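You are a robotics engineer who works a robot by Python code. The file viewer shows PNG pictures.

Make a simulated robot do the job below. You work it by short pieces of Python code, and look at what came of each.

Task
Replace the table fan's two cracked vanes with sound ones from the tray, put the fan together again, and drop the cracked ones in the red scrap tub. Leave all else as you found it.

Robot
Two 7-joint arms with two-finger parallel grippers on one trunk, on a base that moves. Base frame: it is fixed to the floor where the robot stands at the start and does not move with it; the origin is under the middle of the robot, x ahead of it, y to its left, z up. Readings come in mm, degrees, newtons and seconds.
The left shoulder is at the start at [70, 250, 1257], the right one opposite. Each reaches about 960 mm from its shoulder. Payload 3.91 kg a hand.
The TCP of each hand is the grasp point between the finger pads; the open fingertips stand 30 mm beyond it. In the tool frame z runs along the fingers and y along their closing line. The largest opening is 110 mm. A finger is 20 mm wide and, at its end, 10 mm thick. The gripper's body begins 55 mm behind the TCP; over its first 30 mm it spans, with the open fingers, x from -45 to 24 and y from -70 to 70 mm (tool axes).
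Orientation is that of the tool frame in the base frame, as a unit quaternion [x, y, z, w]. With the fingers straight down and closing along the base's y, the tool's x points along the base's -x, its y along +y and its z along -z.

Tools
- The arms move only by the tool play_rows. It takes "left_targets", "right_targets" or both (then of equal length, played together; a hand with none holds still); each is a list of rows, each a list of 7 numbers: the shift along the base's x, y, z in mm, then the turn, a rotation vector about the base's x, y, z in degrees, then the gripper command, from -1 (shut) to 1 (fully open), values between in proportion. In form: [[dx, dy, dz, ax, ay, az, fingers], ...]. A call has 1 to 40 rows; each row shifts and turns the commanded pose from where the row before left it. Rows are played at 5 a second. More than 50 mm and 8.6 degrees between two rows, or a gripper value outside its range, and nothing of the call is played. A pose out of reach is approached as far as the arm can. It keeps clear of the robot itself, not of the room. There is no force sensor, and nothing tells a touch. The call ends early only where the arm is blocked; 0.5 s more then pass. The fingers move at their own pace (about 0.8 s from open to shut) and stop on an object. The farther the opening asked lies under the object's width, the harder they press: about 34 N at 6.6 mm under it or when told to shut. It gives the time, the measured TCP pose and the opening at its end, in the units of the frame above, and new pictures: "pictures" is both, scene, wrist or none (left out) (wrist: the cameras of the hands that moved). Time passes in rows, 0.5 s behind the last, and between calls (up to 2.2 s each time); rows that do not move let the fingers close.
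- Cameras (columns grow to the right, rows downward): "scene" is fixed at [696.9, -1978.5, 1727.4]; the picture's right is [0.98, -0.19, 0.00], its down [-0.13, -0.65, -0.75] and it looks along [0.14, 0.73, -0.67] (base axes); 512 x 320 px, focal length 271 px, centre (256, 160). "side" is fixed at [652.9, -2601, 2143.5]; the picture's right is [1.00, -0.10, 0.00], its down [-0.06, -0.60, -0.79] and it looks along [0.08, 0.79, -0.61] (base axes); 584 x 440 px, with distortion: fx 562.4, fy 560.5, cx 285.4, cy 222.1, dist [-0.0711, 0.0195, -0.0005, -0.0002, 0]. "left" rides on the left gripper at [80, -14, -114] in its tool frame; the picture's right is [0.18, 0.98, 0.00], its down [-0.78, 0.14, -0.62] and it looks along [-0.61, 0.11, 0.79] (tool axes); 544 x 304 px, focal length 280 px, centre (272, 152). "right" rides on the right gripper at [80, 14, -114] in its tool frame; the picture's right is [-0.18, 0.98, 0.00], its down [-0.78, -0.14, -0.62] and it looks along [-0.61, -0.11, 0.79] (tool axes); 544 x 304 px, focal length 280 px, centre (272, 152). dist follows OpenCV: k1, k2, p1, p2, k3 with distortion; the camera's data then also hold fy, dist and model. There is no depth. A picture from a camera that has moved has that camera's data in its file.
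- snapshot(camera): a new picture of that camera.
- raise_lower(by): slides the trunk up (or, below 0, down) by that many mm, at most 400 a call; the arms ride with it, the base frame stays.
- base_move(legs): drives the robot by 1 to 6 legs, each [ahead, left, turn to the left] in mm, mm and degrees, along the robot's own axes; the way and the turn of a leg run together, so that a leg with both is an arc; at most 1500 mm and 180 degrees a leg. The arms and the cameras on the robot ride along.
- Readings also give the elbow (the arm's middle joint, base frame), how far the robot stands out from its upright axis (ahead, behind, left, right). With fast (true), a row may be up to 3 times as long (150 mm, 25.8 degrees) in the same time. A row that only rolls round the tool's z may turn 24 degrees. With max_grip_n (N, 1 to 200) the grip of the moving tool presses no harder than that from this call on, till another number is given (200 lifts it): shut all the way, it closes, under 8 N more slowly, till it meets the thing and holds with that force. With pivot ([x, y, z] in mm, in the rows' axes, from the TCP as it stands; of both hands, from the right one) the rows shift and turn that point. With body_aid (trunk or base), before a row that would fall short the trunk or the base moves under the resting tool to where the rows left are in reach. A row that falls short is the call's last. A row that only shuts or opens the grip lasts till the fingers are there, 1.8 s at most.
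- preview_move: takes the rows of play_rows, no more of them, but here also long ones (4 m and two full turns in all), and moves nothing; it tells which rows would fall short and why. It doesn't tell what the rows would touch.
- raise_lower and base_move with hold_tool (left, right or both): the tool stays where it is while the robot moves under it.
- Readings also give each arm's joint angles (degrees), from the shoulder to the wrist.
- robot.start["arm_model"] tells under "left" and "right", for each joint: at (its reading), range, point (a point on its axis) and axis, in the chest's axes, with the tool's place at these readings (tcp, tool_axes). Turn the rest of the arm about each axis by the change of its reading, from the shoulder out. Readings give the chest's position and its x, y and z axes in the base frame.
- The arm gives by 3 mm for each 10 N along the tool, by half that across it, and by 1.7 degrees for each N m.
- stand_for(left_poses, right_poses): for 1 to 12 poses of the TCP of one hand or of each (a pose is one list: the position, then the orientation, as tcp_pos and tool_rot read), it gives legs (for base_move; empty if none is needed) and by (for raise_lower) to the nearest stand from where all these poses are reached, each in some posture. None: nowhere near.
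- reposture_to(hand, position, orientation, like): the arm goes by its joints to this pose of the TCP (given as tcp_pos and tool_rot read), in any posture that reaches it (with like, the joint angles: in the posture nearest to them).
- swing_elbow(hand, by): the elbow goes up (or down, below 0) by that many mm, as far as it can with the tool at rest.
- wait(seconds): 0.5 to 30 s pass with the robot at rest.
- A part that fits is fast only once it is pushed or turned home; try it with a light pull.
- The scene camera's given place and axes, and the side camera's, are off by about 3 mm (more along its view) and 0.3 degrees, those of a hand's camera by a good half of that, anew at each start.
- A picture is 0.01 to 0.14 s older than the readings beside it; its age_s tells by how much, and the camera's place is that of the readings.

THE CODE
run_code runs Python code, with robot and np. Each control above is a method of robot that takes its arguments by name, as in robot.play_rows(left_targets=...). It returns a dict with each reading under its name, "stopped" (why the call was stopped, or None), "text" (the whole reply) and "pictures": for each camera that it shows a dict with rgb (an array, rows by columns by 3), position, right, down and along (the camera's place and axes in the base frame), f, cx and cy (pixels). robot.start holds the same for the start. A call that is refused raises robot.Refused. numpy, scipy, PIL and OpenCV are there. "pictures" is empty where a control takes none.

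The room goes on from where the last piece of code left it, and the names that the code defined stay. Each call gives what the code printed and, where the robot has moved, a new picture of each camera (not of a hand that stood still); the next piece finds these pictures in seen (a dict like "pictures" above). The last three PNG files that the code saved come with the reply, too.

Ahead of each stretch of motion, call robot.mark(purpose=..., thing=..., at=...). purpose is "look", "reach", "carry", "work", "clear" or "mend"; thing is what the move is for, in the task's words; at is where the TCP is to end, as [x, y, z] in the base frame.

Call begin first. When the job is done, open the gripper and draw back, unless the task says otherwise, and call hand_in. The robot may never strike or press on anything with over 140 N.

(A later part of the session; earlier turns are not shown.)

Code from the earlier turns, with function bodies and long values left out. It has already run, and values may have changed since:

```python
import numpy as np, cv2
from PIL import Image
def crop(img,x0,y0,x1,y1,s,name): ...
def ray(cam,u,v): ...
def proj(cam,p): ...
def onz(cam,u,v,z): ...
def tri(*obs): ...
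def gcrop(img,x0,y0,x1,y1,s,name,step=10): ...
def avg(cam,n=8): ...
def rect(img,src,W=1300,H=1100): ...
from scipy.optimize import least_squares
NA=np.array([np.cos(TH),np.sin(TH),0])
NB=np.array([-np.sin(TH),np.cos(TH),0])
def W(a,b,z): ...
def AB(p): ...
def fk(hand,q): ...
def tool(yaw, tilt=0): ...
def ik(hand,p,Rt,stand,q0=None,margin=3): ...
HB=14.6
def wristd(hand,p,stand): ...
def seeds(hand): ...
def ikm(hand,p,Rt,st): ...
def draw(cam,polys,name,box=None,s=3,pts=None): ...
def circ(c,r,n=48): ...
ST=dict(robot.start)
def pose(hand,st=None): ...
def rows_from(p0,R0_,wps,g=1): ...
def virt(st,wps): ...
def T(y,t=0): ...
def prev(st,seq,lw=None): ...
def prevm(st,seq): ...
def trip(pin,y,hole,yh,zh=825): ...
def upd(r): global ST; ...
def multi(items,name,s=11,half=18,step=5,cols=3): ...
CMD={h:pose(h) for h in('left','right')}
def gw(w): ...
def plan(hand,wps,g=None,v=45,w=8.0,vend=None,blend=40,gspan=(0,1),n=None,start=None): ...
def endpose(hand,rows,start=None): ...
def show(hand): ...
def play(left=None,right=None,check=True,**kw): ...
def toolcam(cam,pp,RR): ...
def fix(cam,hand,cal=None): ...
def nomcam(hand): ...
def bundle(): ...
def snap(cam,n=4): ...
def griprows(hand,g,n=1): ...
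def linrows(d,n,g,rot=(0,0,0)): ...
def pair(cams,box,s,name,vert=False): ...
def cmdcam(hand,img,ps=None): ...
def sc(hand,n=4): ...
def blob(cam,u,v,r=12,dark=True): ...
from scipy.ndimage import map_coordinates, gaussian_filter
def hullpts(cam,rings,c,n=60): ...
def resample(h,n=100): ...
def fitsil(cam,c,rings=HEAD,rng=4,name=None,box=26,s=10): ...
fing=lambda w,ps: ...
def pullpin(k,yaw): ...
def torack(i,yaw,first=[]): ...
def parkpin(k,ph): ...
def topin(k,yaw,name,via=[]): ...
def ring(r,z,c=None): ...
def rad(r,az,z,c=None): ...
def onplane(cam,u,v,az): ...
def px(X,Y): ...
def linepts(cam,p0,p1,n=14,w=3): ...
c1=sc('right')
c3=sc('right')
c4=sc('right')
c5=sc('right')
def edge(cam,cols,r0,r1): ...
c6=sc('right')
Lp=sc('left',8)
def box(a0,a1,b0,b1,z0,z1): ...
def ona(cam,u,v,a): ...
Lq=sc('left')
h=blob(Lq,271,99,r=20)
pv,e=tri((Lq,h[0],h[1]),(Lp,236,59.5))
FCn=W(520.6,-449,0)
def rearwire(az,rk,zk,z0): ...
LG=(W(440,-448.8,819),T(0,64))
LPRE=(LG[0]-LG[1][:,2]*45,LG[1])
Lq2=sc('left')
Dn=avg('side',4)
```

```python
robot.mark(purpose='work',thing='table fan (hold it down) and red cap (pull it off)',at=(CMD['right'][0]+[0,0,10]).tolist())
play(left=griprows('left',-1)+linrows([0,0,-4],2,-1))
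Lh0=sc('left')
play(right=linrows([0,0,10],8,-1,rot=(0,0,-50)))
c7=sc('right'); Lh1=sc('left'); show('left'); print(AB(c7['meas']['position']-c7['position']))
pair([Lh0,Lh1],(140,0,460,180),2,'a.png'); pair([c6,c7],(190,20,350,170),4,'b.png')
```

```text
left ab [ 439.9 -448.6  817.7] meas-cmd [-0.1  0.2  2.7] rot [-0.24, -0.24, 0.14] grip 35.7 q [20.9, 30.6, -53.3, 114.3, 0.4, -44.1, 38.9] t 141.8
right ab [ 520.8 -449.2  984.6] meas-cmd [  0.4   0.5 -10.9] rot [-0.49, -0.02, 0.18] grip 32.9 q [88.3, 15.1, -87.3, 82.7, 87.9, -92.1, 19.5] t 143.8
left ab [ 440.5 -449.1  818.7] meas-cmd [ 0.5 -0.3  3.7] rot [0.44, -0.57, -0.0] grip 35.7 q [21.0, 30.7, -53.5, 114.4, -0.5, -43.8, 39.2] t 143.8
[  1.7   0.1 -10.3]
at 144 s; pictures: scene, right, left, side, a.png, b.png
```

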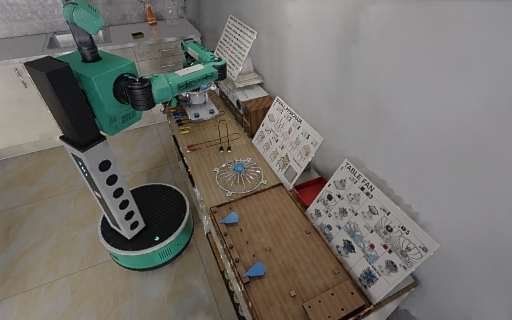

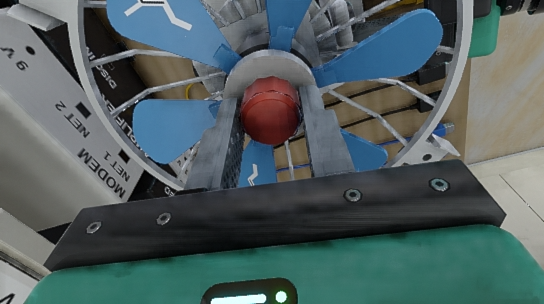

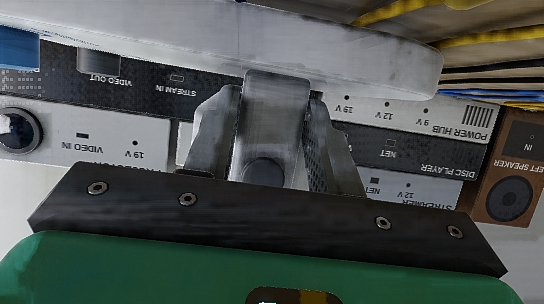

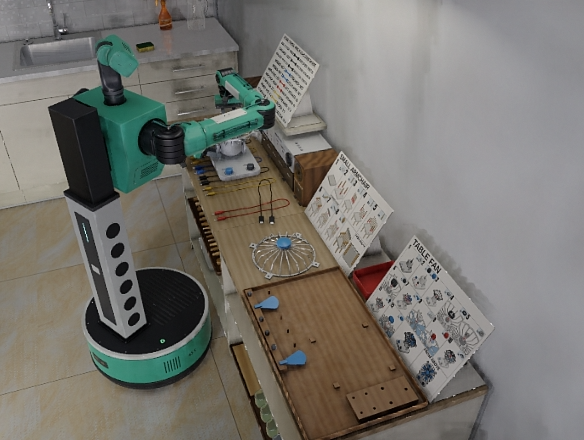

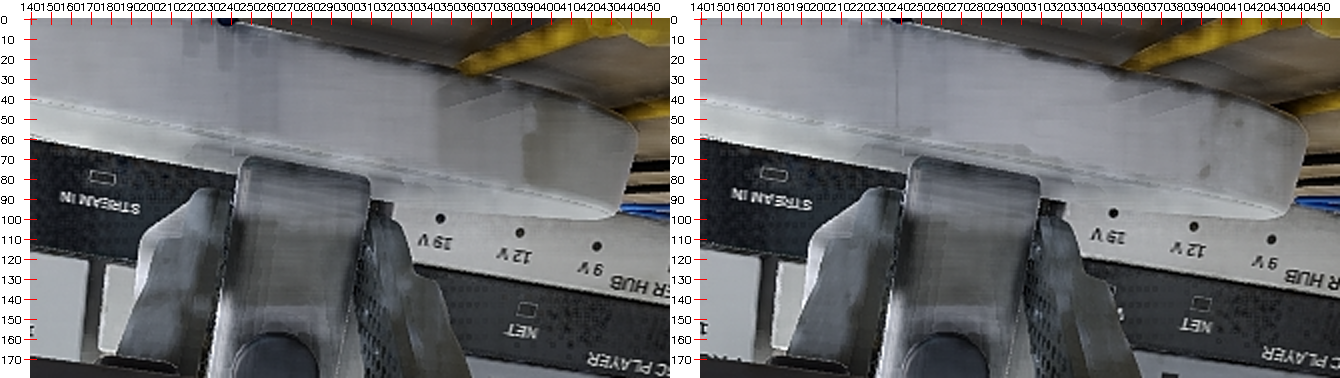

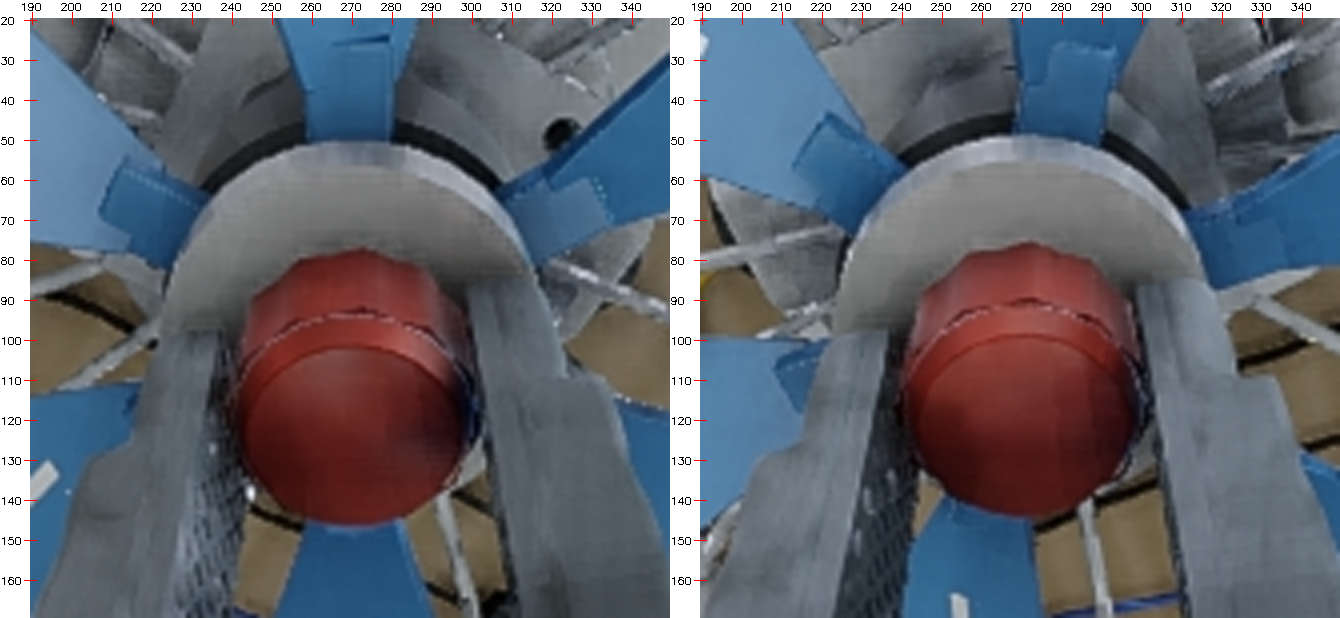

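```python
play(right=linrows([0,0,-8],3,-1))
c8=sc('right',8)
def fitring(cam,r,z0,angs,free=(0,1,2),w=2.0,x0=(0,0)):
    # cam in tool frame; ring of radius r at tool z=z0; subpixel edges along normals
    tc=cmdcam('right',cam['rgb'],(np.zeros(3),np.eye(3))); img=gaussian_filter(cam['rgb'].astype(float),(0.6,0.6,0))
    x=np.array([x0[0],x0[1],z0],float)
    for it in range(4):
        P=lambda x,dr=0:proj(tc,np.stack([x[0]+(r+dr)*np.cos(angs),x[1]+(r+dr)*np.sin(angs),x[2]+0*angs],1))
        q=P(x); nr=P(x,1)-q; nr/=np.linalg.norm(nr,axis=1)[:,None]; s=np.linspace(-w,w,41); E=[]
        for qi,ni in zip(q,nr):
            v=np.stack([map_coordinates(img[...,k],(qi+s[:,None]*ni)[:,::-1].T,order=3) for k in range(3)],1); g=np.linalg.norm(np.gradient(v,axis=0),axis=1); E.append(qi+s[np.argmax(g)]*ni)
        E=np.array(E)
        def f(y):
            xx=x.copy(); xx[list(free)]=y; return ((P(xx)-E)*nr).sum(1)
        sres=least_squares(f,x[list(free)],loss='soft_l1',f_scale=0.2); x[list(free)]=sres.x
    return np.round(x,2).tolist(),round(float(np.std(sres.fun)),2)
for n,c in zip('1345678',(c1,c3,c4,c5,c6,c7,c8)):
    z=0 if n<'7' else 2.5
    print(n,'plate',fitring(c,28.3,44+z,np.radians(np.linspace(-62,62,60)),free=(1,2)),'cap top',fitring(c,13.8,10.5+z,np.radians(np.linspace(-80,80,60)),free=(1,2)),'cap far',fitring(c,16.5,17+z,np.radians(np.linspace(130,230,50)),free=(1,2)))
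```

```text
right ab [ 522.3 -447.4  984.6] meas-cmd [ 1.9  2.3 -2.9] rot [0.08, 0.08, 0.18] grip 32.5 q [88.0, 15.1, -87.2, 82.4, 87.6, -91.8, 19.3] t 144.7
1 plate ([0.0, -0.42, 44.82], 0.29) cap top ([0.0, -0.69, 11.67], 0.66) cap far ([0.0, -0.16, 14.23], 0.3)
3 plate ([0.0, -0.36, 44.91], 0.26) cap top ([0.0, -0.8, 12.0], 0.63) cap far ([0.0, -0.18, 14.42], 0.29)
4 plate ([0.0, -0.48, 45.01], 0.29) cap top ([0.0, -0.61, 12.02], 0.6) cap far ([0.0, -0.28, 14.35], 0.29)
5 plate ([0.0, -0.41, 45.44], 0.3) cap top ([0.0, -0.47, 12.01], 0.66) cap far ([0.0, -0.38, 14.48], 0.43)
6 plate ([0.0, -0.33, 45.29], 0.4) cap top ([0.0, -0.01, 11.12], 0.57) cap far ([0.0, -0.61, 14.41], 0.83)
7 plate ([0.0, -0.32, 47.13], 0.27) cap top ([0.0, -0.14, 14.63], 0.69) cap far ([0.0, 0.22, 16.31], 0.88)
8 plate ([0.0, -0.37, 47.77], 0.32) cap top ([0.0, -0.06, 14.55], 0.62) cap far ([0.0, 1.08, 15.81], 1.04)
at 145 s; pictures: scene, side
```

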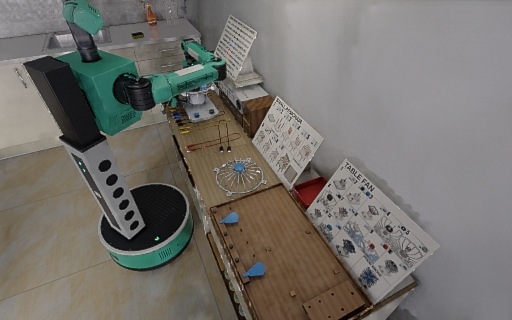

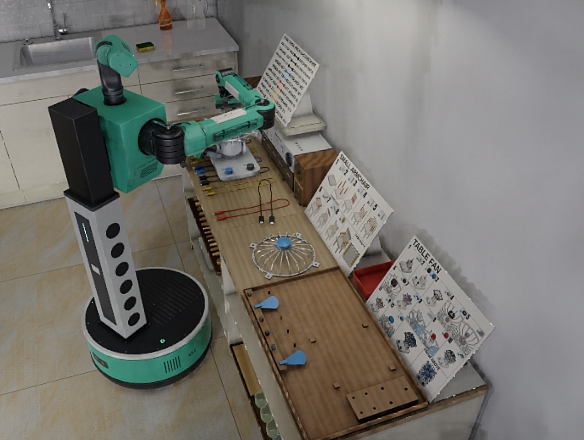

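```python
robot.mark(purpose='work',thing='red cap (turn it back to feel for a stop)',at=CMD['right'][0].tolist())
play(right=linrows(W(0.5,0.8,-1),4,-1,rot=(0,0,-42)))
c9=sc('right',8)
play(right=linrows([0,0,0],4,-1,rot=(0,0,-22)))
c10=sc('right',8); show('left')
for n,c in zip(('8','9','10'),(c8,c9,c10)):
    print(n,'plate',fitring(c,28.3,47.3,np.radians(np.linspace(-62,62,60)),free=(1,2)),'cap top',fitring(c,13.8,14,np.radians(np.linspace(-80,80,60)),free=(1,2)),edge(c,(266,274),44,54),edge(c,(270,275),70,80))
pair([c9,c10],(190,20,350,170),4,'b.png')
```

```text
right ab [ 522.7 -447.8  984.5] meas-cmd [ 1.8  1.1 -2. ] rot [0.15, -0.05, 0.12] grip 32.5 q [86.7, 15.1, -85.4, 82.5, 86.1, -92.9, 61.2] t 145.9
right ab [ 521.9 -448.1  984.5] meas-cmd [ 1.   0.8 -2. ] rot [0.17, -0.19, 0.61] grip 32.5 q [86.4, 15.1, -85.3, 82.5, 85.7, -93.0, 82.7] t 147.0
left ab [ 440.2 -449.   817.6] meas-cmd [ 0.2 -0.2  2.6] rot [0.07, -0.61, 0.17] grip 35.7 q [20.7, 30.6, -53.5, 113.8, -0.6, -43.4, 39.5] t 147.0
8 plate ([0.0, -0.36, 47.78], 0.32) cap top ([0.0, -0.06, 14.55], 0.62) 48.49 75.53
9 plate ([0.0, -0.46, 48.03], 0.3) cap top ([0.0, -0.39, 14.42], 0.48) 48.4 75.48
10 plate ([0.0, -0.45, 48.06], 0.31) cap top ([0.0, -0.7, 14.02], 0.59) 48.49 75.5
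at 147 s; pictures: scene, right, side, b.png
```

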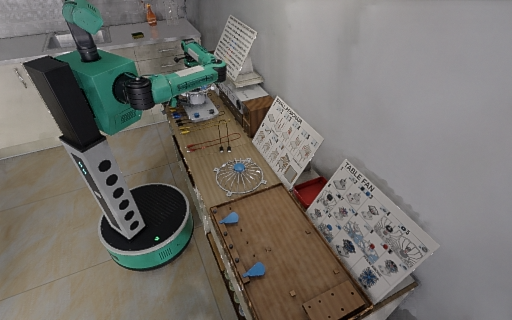

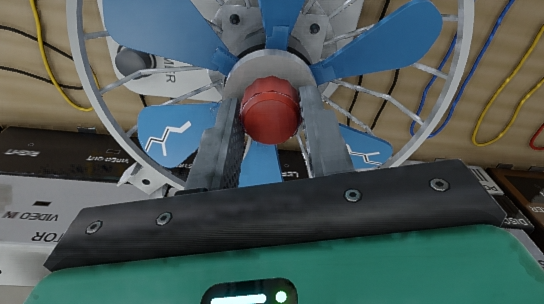

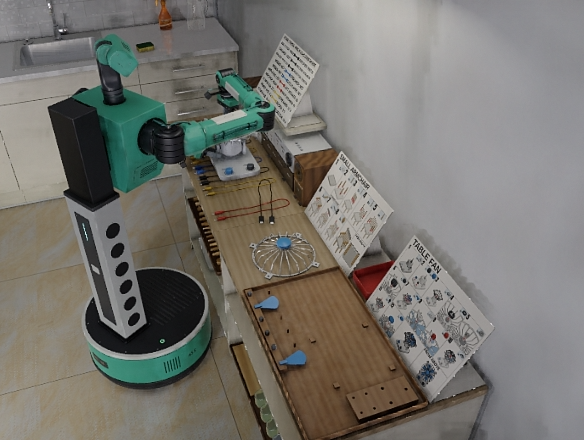

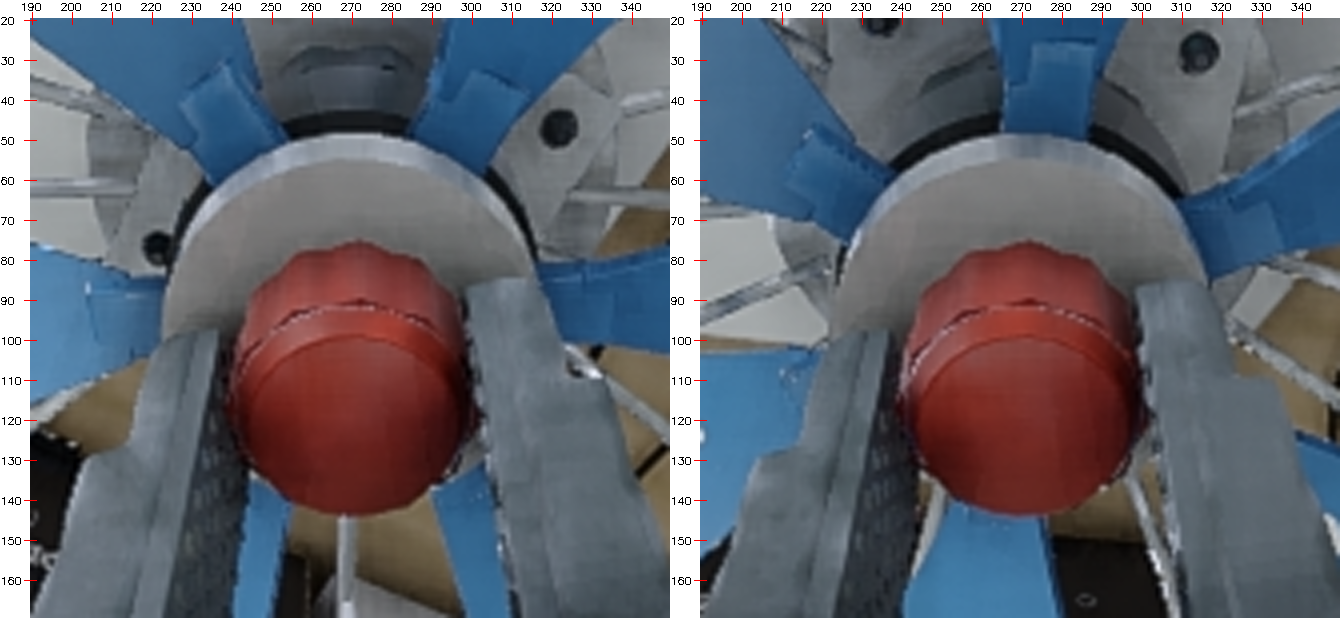

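```python
def topview(cam,z,c,R=150,s=3,ref=None):
    g=np.arange(-R,R,1/s); A,B=np.meshgrid(-g,-g,indexing='ij'); Pw=c[None,None,:]+A[...,None]*NA+B[...,None]*NB+np.array([0,0,z])
    uv=proj(cam,Pw.reshape(-1,3)).reshape(A.shape+(2,)).astype(np.float32)
    return cv2.remap(cam['rgb'],uv[...,0],uv[...,1],cv2.INTER_CUBIC)
def polar(cam,z,r,az):
    tc=cmdcam('right',cam['rgb'],(np.array([0,0,0.]),cam['pose'][1]))
    Pw=np.stack([r*np.cos(np.radians(az+HB)),r*np.sin(np.radians(az+HB)),z+0*az],1); uv=proj(tc,Pw)
    return np.stack([map_coordinates(cam['rgb'][...,k].astype(float),uv[:,::-1].T,order=1) for k in range(3)],1)
az=np.arange(60,330,0.1)
for n,c,dz in[('1',c1,0),('4',c4,0),('8',c8,2.8),('9',c9,2.8),('10',c10,2.8)]:
    v=polar(c,-45-dz,34,az); b=gaussian_filter(v[:,2]-v[:,0],3)>35; e=az[1:][b[1:]!=b[:-1]]; print(n,np.round(e,1))
ims=[]
for c,dz in[(c1,0),(c9,2.8),(c10,2.8)]:
    tc=cmdcam('right',c['rgb'],(np.array([0,0,0.]),c['pose'][1])); im=topview(tc,-49-dz,np.zeros(3),R=150,s=1.6); cv2.line(im,(0,0),(479,479),(255,0,0),1);cv2.line(im,(479,0),(0,479),(255,0,0),1); ims.append(im)
Image.fromarray(np.hstack(ims)).save('a.png')
```

```text
1 [109.4 133.7 170.1 192.3 228.8 251.9 287.3 303.2]
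4 [110.6 135.1 171.2 192.7 230.  253.  287.8 310.9]
8 [169.2 193.6 229.4 251.9 287.6 312.2]
9 [109.2 133.3 169.7 191.7 228.6 251.5 286.7 309.9]
10 [108.7 132.6 169.3 191.5 227.6 251.3 285.8 290.3]
at 147 s; pictures: a.png
```

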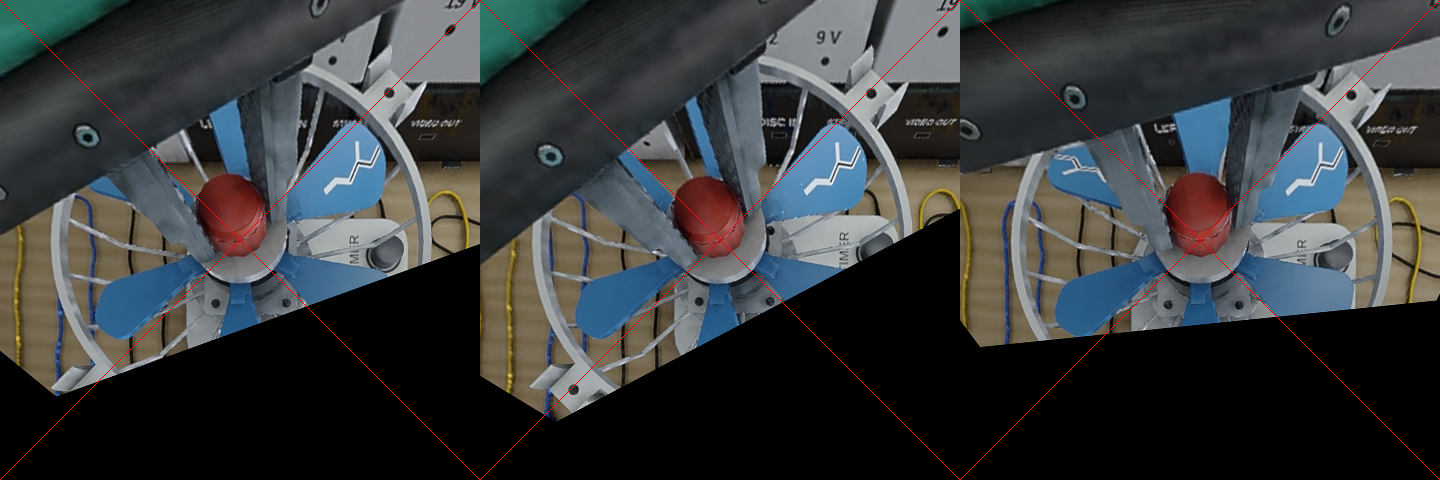

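```python
robot.mark(purpose='work',thing='red cap (unscrew it)',at=(CMD['right'][0]+[0,0,2]).tolist())
def capm(c,z=47.5): return fitring(c,28.3,z,np.radians(np.linspace(-62,62,60)),free=(1,2)),edge(c,(266,274),42,54),edge(c,(270,275),70,80)
play(right=linrows([0,0,2],1,-1)+linrows([0,0,0],7,-1,rot=(0,0,150)))
c11=sc('right',8); print(capm(c11),AB(c11['meas']['position']-c11['position']))
play(right=linrows([0,0,0],5,-1,rot=(0,0,95)))
c12=sc('right',8); print(capm(c12),AB(c12['meas']['position']-c12['position']))
pair([c11,c12],(190,20,350,170),4,'b.png')
```

```text
right ab [ 519.8 -448.5  984.7] meas-cmd [-1.   0.4 -3.8] rot [-0.0, 0.34, -0.26] grip 32.5 q [88.7, 15.1, -88.2, 82.4, 88.7, -91.1, -66.4] t 149.1
(([0.0, -0.43, 47.41], 0.27), np.float64(48.48), np.float64(75.53)) [ 0.2 -0.1 -4.4]
right ab [ 520.7 -449.7  984.2] meas-cmd [-0.2 -0.8 -4.3] rot [-0.24, -0.09, 0.15] grip 32.5 q [88.7, 15.0, -88.1, 82.3, 88.3, -91.6, -161.7] t 150.4
(([0.0, -0.52, 47.76], 0.63), np.float64(48.48), np.float64(75.48)) [-0.2 -0.9 -3.6]
at 150 s; pictures: scene, right, side, b.png
```

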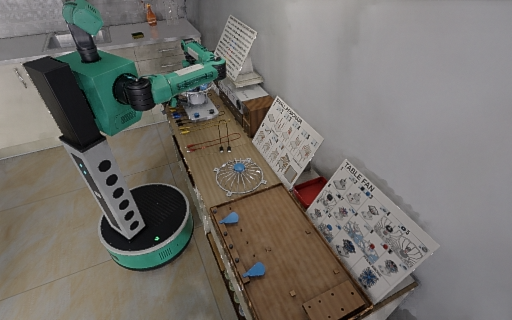

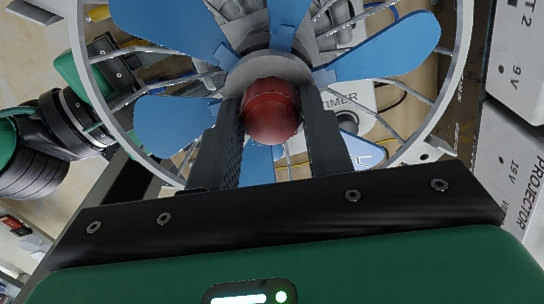

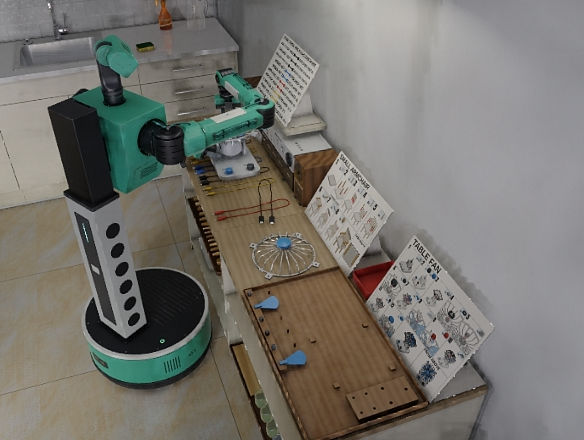

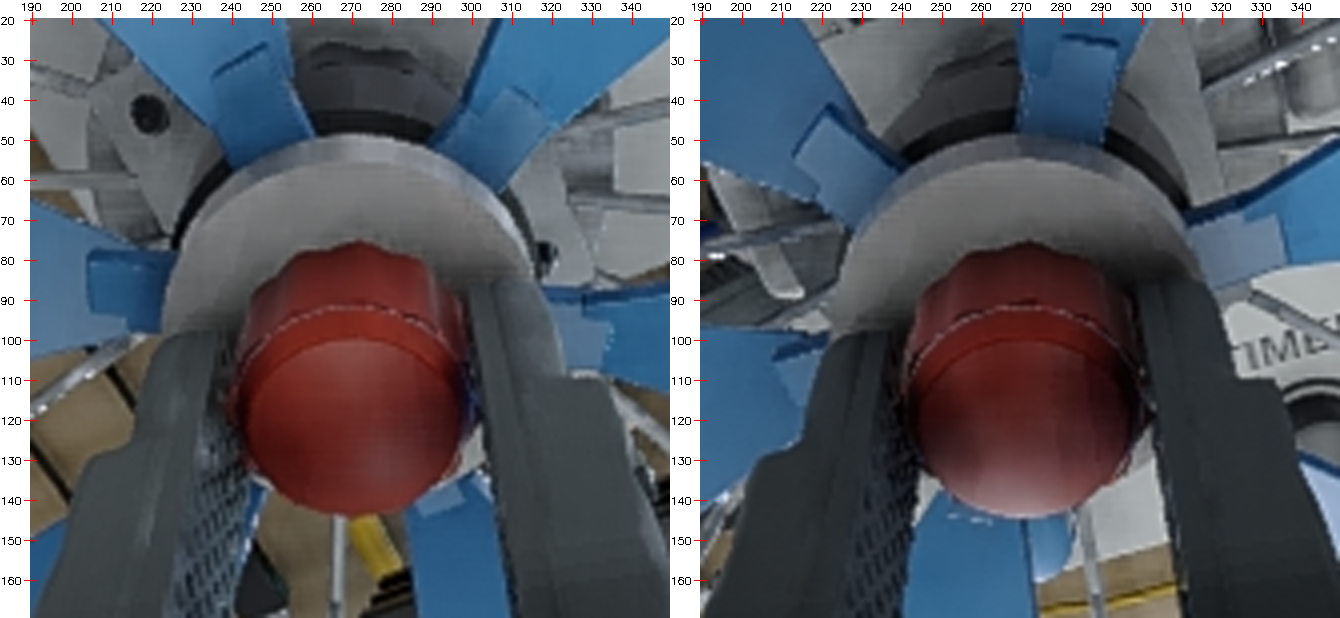

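```python
robot.mark(purpose='work',thing='red cap (pull it off)',at=(CMD['right'][0]+[0,0,13]).tolist())
play(left=linrows([0,0,-1.5],4,-1),right=linrows([0,0,13],4,-1))
c13=sc('right',4); Lh2=sc('left',2); print(AB(c13['meas']['position']-c13['position']),edge(c13,(266,274),36,54),edge(c13,(270,275),64,80))
pair([c12,c13],(190,20,350,170),4,'b.png'); pair([Lh0,Lh2],(140,0,460,180),2,'a.png')
```

```text
left ab [ 440.6 -448.5  817.5] meas-cmd [0.6 0.3 4. ] rot [0.13, -0.61, 0.07] grip 36.0 q [20.8, 30.6, -53.3, 114.3, -0.5, -43.7, 39.3] t 151.9
right ab [ 521.3 -447.7  997.8] meas-cmd [ 0.4  1.2 -3.7] rot [-0.16, -0.01, -0.09] grip 33.6 q [89.6, 15.1, -87.2, 82.7, 89.0, -92.5, -161.2] t 151.9
[ 1.9 -0.2 -3.8] 49.42 68.85
at 152 s; pictures: scene, right, side, b.png, a.png
```

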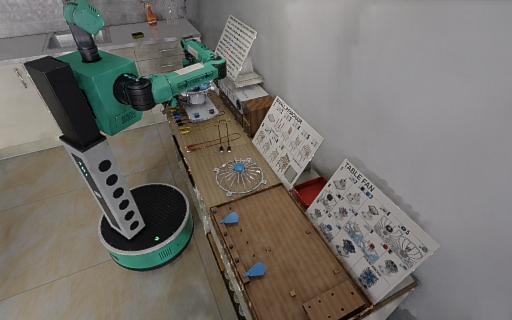

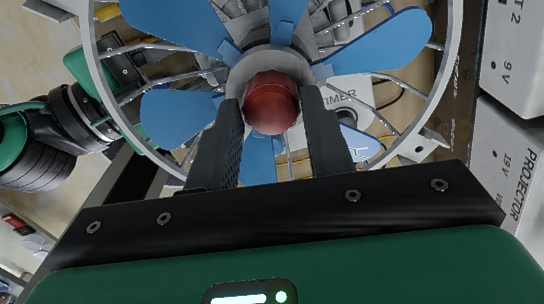

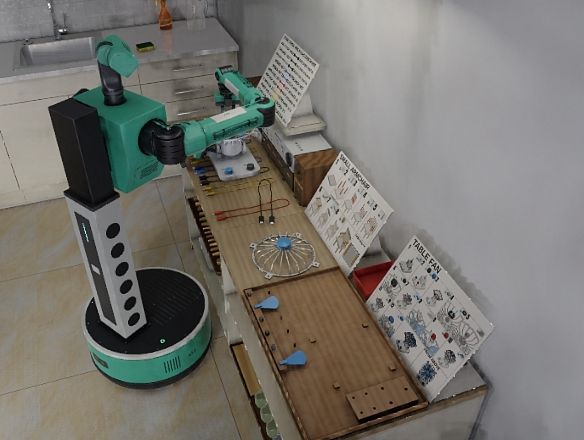

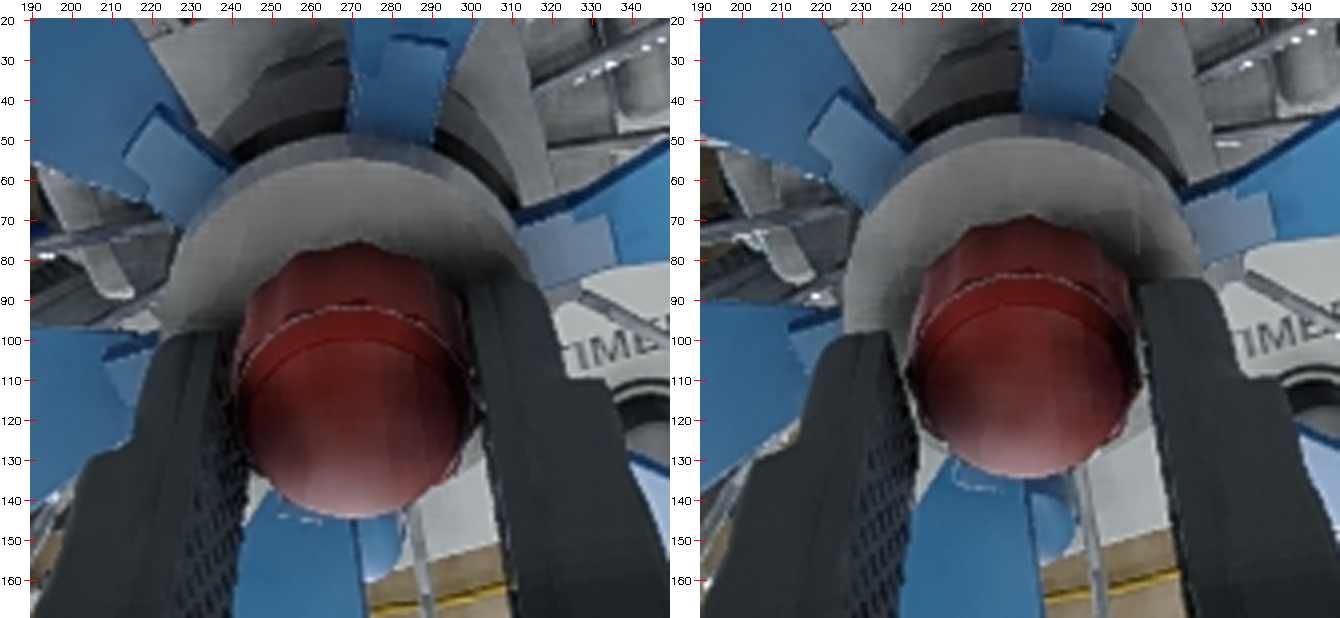

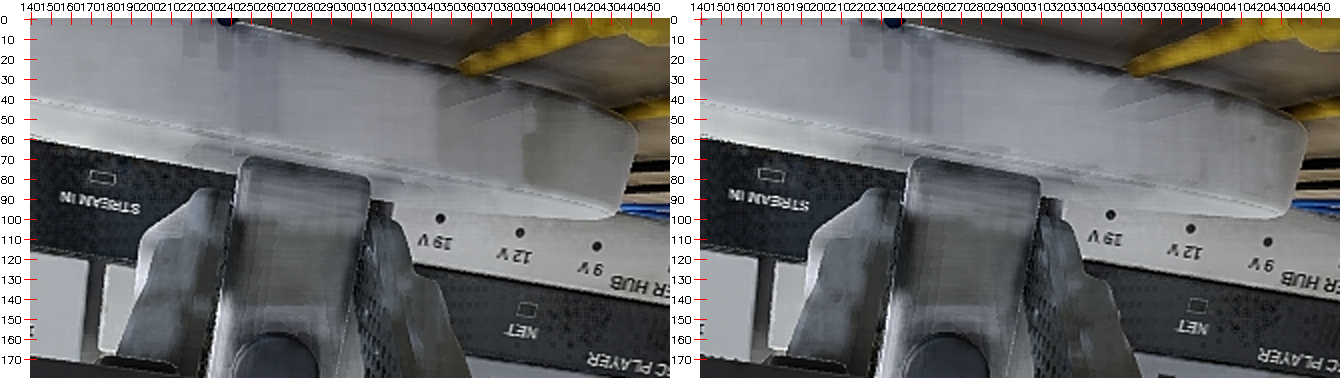

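```python
for c,z in((c12,47.5),(c13,58),(c13,61)):
    print('plate',fitring(c,28.3,z,np.radians(np.linspace(-62,62,60)),free=(1,2)),'cap top',fitring(c,13.8,z-33.5,np.radians(np.linspace(-80,80,60)),free=(1,2)),'cap base',fitring(c,16.8,z-10,np.radians(np.linspace(-50,50,60)),free=(1,2)))
ims=[]
for c,z in((c12,47.5),(c13,61)):
    tc=cmdcam('right',c['rgb'],(np.zeros(3),np.eye(3)))
    draw(tc,[circ([0,-.4,z],28.3),circ([0,-.4,z-10],28.3),circ([0,-.4,z-10],16.8),circ([0,-.4,z-33.5],13.8),circ([0,-.4,z],39),circ([0,-.4,z+6],118)],'/tmp/t.bmp',(60,0,490,170),3); ims.append(np.array(Image.open('/tmp/t.bmp')))
Image.fromarray(np.vstack(ims)).save('a.png')
```

```text
plate ([0.0, -0.52, 47.76], 0.63) cap top ([0.0, -0.17, 12.71], 0.44) cap base ([0.0, -0.37, 36.09], 0.52)
plate ([0.0, -0.01, 56.4], 0.84) cap top ([0.0, -0.06, 22.38], 0.43) cap base ([0.0, -0.25, 45.34], 0.56)
plate ([0.0, 0.0, 56.37], 0.83) cap top ([0.0, -0.07, 32.94], 1.0) cap base ([0.0, 0.03, 45.32], 0.88)
at 152 s; pictures: a.png
```

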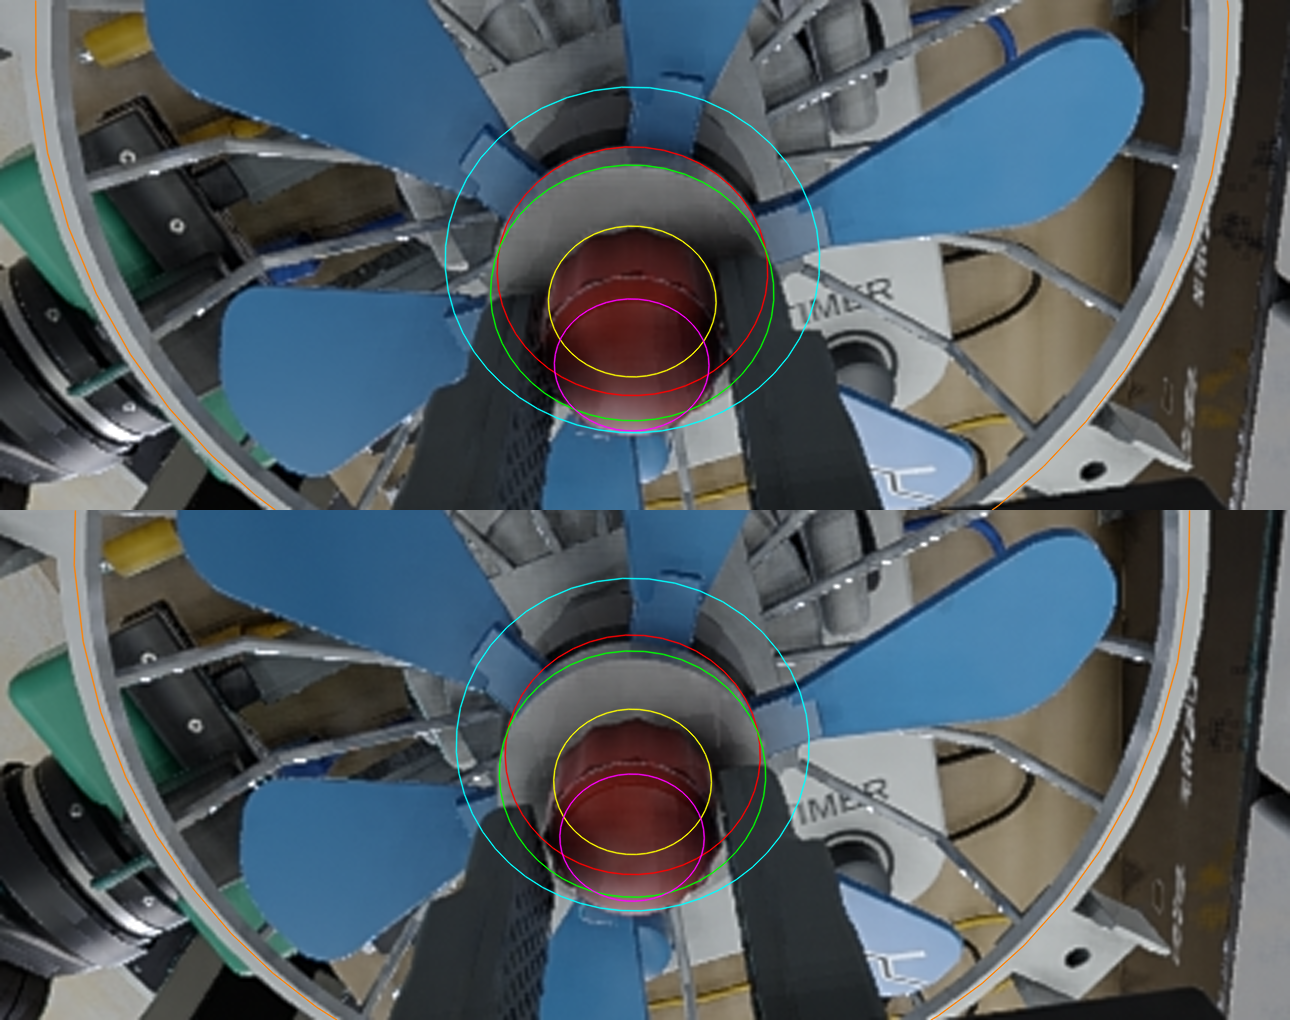

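```python
tc12=cmdcam('right',c12['rgb'],(np.zeros(3),np.eye(3))); tc13=cmdcam('right',c13['rgb'],(np.zeros(3),np.eye(3)))
def track(ta,tb,u,v,z,half=9,dzs=np.arange(4,18,0.25),dxy=(0,0)):
    U,V=np.meshgrid(np.arange(u-half,u+half+1),np.arange(v-half,v+half+1)); Pw=np.array([onz(ta,a,b,z) for a,b in zip(U.ravel(),V.ravel())])
    A=ta['rgb'][V.ravel(),U.ravel()].astype(float); A-=A.mean(0); sc_=[]
    for dz in dzs:
        uv=proj(tb,Pw+[dxy[0],dxy[1],dz]); B=np.stack([map_coordinates(tb['rgb'][...,k].astype(float),uv[:,::-1].T,order=1) for k in range(3)],1); B-=B.mean(0)
        sc_.append((A*B).sum()/np.sqrt((A*A).sum()*(B*B).sum()))
    return dzs[int(np.argmax(sc_))],round(max(sc_),2)
def track2(ta,tb,u,v,z,half=9):
    best=None
    for dx in np.arange(-2,2.1,0.5):
        r_=track(ta,tb,u,v,z,half,dxy=(dx,0))
        if best is None or r_[1]>best[1][1]: best=(dx,r_)
    return best
for n,u,v,z in[('ring L',72,30,53),('ring R',468,30,53),('ear',425,155,53),('vane tip R',432,18,50),('vane tip L',138,105,50),('root R',332,77,48),('root L',217,50,48),('plate L',232,66,44),('plate R',308,64,44)]:
    print(n,track(tc12,tc13,u,v,z),track2(tc12,tc13,u,v,z))
pair([c12,c13],(205,15,345,115),5,'b.png')
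```

```text
ring L (np.float64(12.0), np.float64(0.82)) (np.float64(-2.0), (np.float64(10.25), np.float64(0.83)))
ring R (np.float64(10.75), np.float64(0.99)) (np.float64(-2.0), (np.float64(10.25), np.float64(0.99)))
ear (np.float64(9.75), np.float64(0.73)) (np.float64(0.0), (np.float64(9.75), np.float64(0.73)))
vane tip R (np.float64(10.75), np.float64(0.97)) (np.float64(-0.5), (np.float64(10.25), np.float64(0.97)))
vane tip L (np.float64(4.5), np.float64(0.71)) (np.float64(-1.5), (np.float64(9.5), np.float64(0.88)))
root R (np.float64(9.5), np.float64(0.96)) (np.float64(0.0), (np.float64(9.5), np.float64(0.96)))
root L (np.float64(9.75), np.float64(0.79)) (np.float64(-1.0), (np.float64(12.25), np.float64(0.94)))
plate L (np.float64(8.25), np.float64(0.88)) (np.float64(-1.0), (np.float64(11.25), np.float64(0.93)))
plate R (np.float64(9.25), np.float64(0.95)) (np.float64(0.0), (np.float64(9.25), np.float64(0.95)))
at 152 s; pictures: b.png
```

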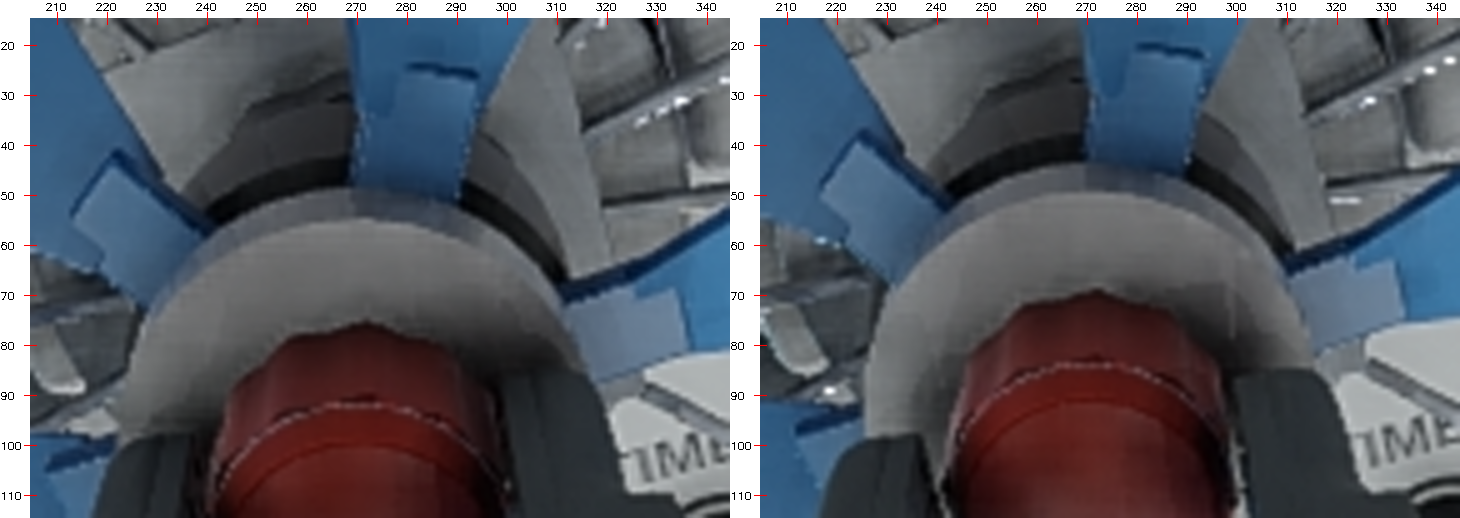

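```python
c14=sc('right',6); print(AB(c14['meas']['position']-c14['position']))
tc14=cmdcam('right',c14['rgb'],(np.zeros(3),np.eye(3)))
for n,u,v,z in[('ring R',468,30,53),('vane tip R',432,18,50),('root R',332,77,48),('TIMER',345,102,199),('yellow plug',102,14,220),('9V',497,63,135),('PROJECTOR',507,147,90)]:
    print(n,track(tc12,tc13,u,v,z),track(tc12,tc14,u,v,z))
pair([c12,c14],(0,0,544,200),2,'a.png',True)
Lh3=sc('left',4); pair([Lh0,Lh3],(140,0,544,130),3,'b.png',True)
```

```text
[ 1.9 -0.2 -3.8]
ring R (np.float64(10.75), np.float64(0.99)) (np.float64(10.75), np.float64(0.99))
vane tip R (np.float64(10.75), np.float64(0.97)) (np.float64(10.75), np.float64(0.97))
root R (np.float64(9.5), np.float64(0.96)) (np.float64(9.5), np.float64(0.96))
TIMER (np.float64(9.0), np.float64(0.76)) (np.float64(9.0), np.float64(0.76))
yellow plug (np.float64(17.75), np.float64(0.37)) (np.float64(17.75), np.float64(0.37))
9V (np.float64(11.0), np.float64(0.95)) (np.float64(11.0), np.float64(0.95))
PROJECTOR (np.float64(9.25), np.float64(0.87)) (np.float64(9.25), np.float64(0.87))
at 152 s; pictures: a.png, b.png
```

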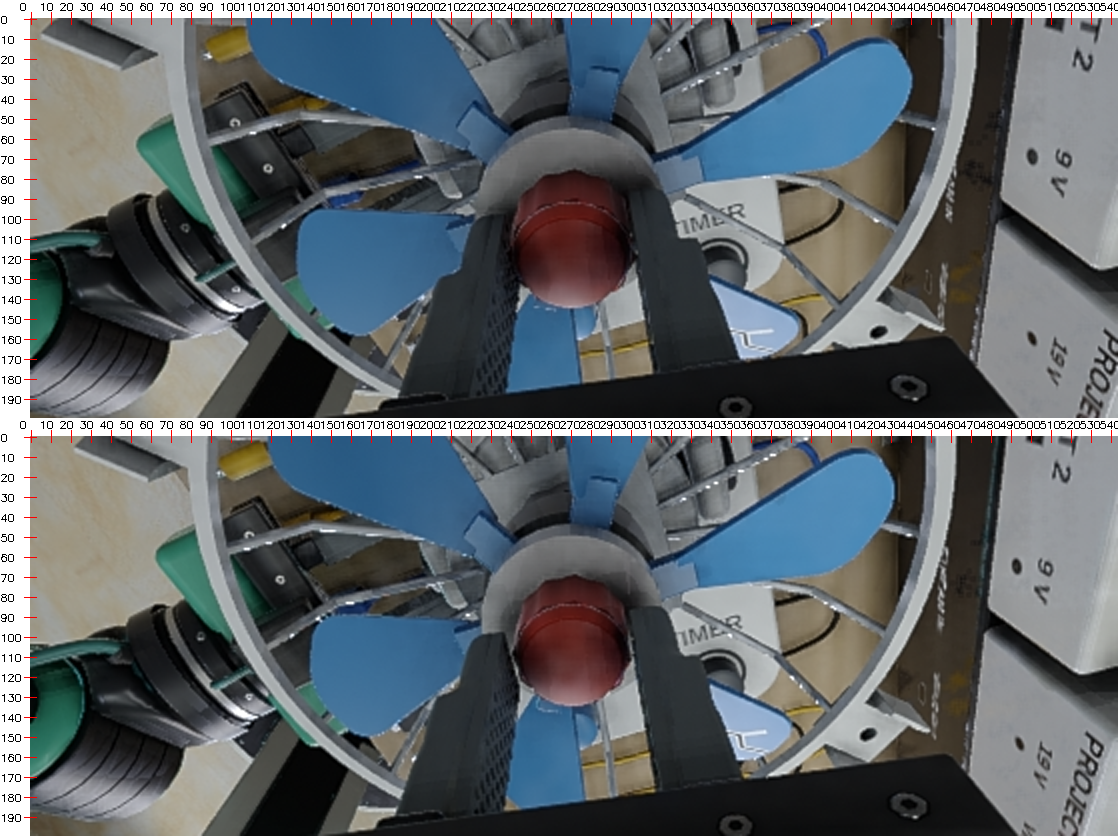

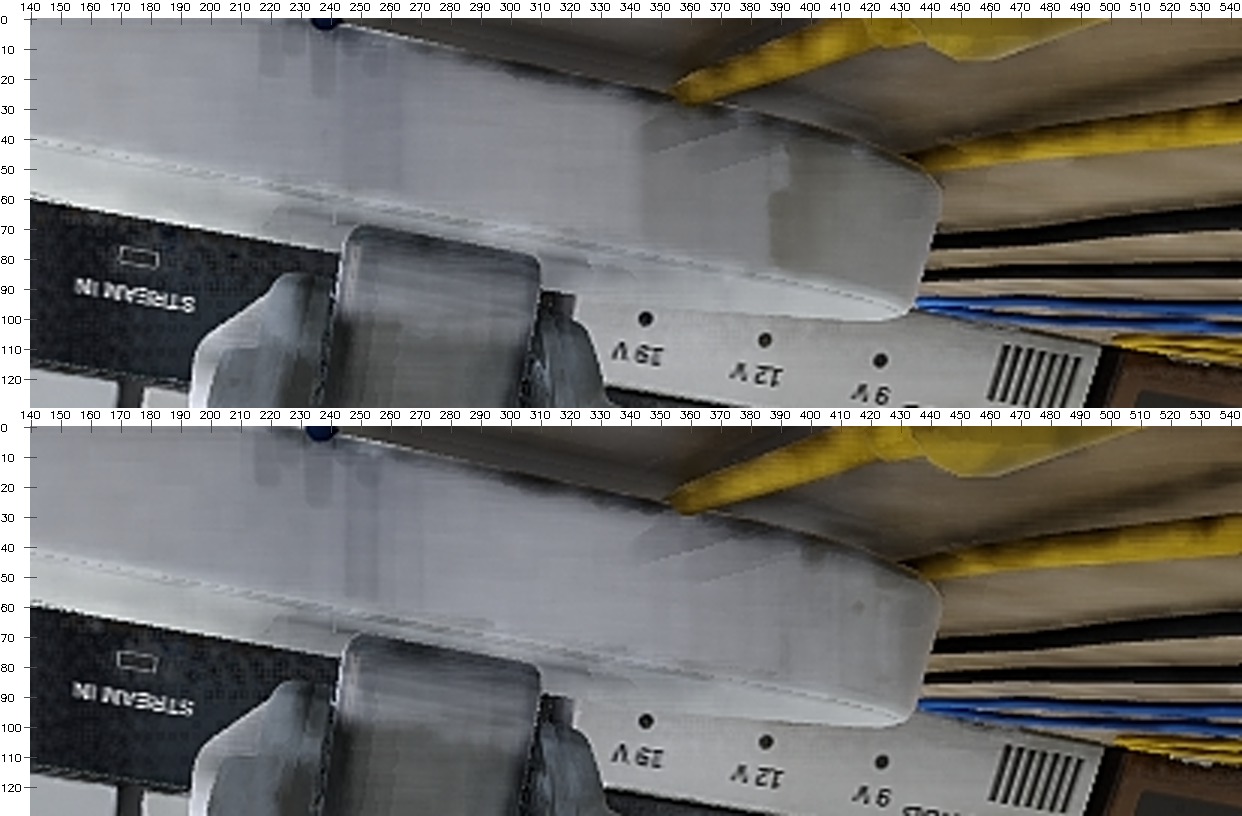

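```python
def ringz(c,z0):
    angs=np.radians(np.r_[np.linspace(72,100,30),np.linspace(-100,-72,30)])
    return fitring(c,115.3,z0,angs,free=(1,2),w=2.5)
for n,c in[('-14',c10),('8',c9),('50',c8),('136',c11),('231',c12)]: print(n,ringz(c,53))
robot.mark(purpose='mend',thing='red cap (grip it again)',at=np.r_[CMD['right'][0][:2],981].tolist())
dz=980.8-CMD['right'][0][2]
play(right=griprows('right',gw(46))+linrows([0,0,dz],3,gw(46)))
c15=sc('right',4); print(fitring(c15,28.3,42.5,np.radians(np.linspace(-62,62,60)),free=(1,2)),ringz(c15,48))
gcrop(c15,190,20,350,170,5,'a.png')
```

```text
-14 ([0.0, -0.54, 53.7], 0.5)
8 ([0.0, -0.57, 53.7], 0.51)
50 ([0.0, -0.6, 53.83], 0.51)
136 ([0.0, -0.69, 54.17], 0.53)
231 ([0.0, -0.62, 54.53], 0.54)
right ab [ 520.2 -447.7  979.9] meas-cmd [-0.6  1.2 -0.9] rot [-0.08, 0.08, -0.09] grip 46.1 q [88.0, 15.0, -87.7, 82.4, 87.7, -91.4, -161.5] t 153.2
([0.0, 1.08, 42.75], 0.47) ([0.0, -1.26, 46.88], 0.54)
at 153 s; pictures: scene, right, side, a.png
```

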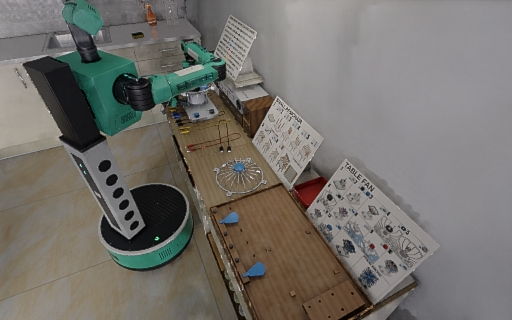

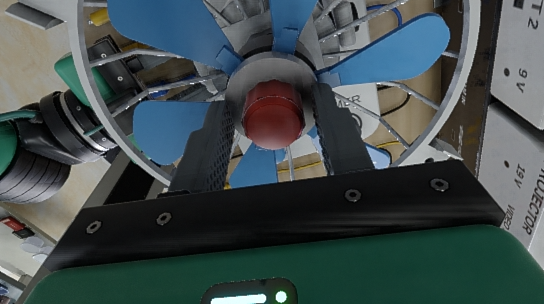

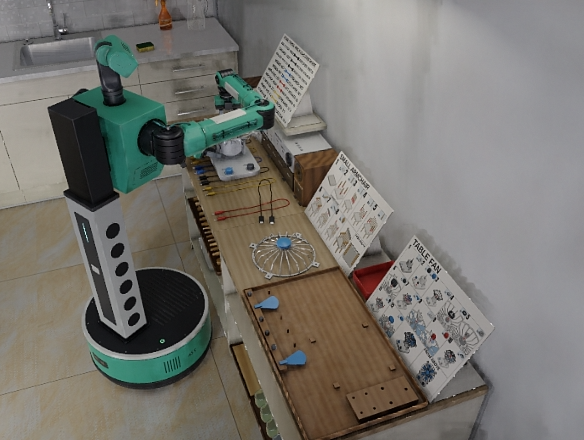

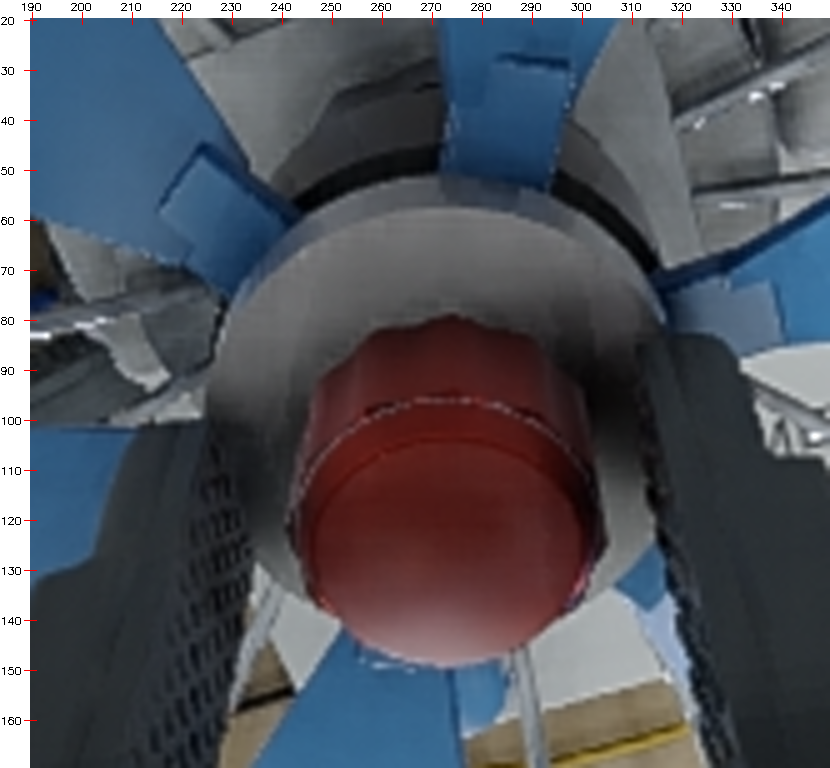

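```python
NET=231.0
def turnrows(deg,g,dz=0):
    n=int(np.ceil(abs(deg)/23.9)); return linrows([0,0,0],n,g,rot=(0,0,deg)) if dz==0 else linrows([0,0,dz],n,g,rot=(0,0,deg))
robot.mark(purpose='work',thing='red cap (unscrew it)',at=(CMD['right'][0]+[0,0,4]).tolist())
play(right=linrows(W(0.9,0,1.5),1,gw(48))+turnrows(-324,gw(48)))
c16=sc('right',4); print('open',ringz(c16,50),fitring(c16,28.3,44,np.radians(np.linspace(-62,62,60)),free=(1,2)))
gcrop(c16,190,20,350,170,4,'a.png')
```

```text
right ab [ 523.1 -448.8  981. ] meas-cmd [ 1.3  0.  -1.3] rot [-0.16, 0.2, -0.01] grip 48.3 q [84.6, 14.8, -83.3, 82.0, 84.2, -94.5, 161.8] t 157.5
open ([0.0, -0.32, 50.88], 0.49) ([0.0, -0.49, 44.08], 0.27)
at 158 s; pictures: scene, right, side, a.png
```

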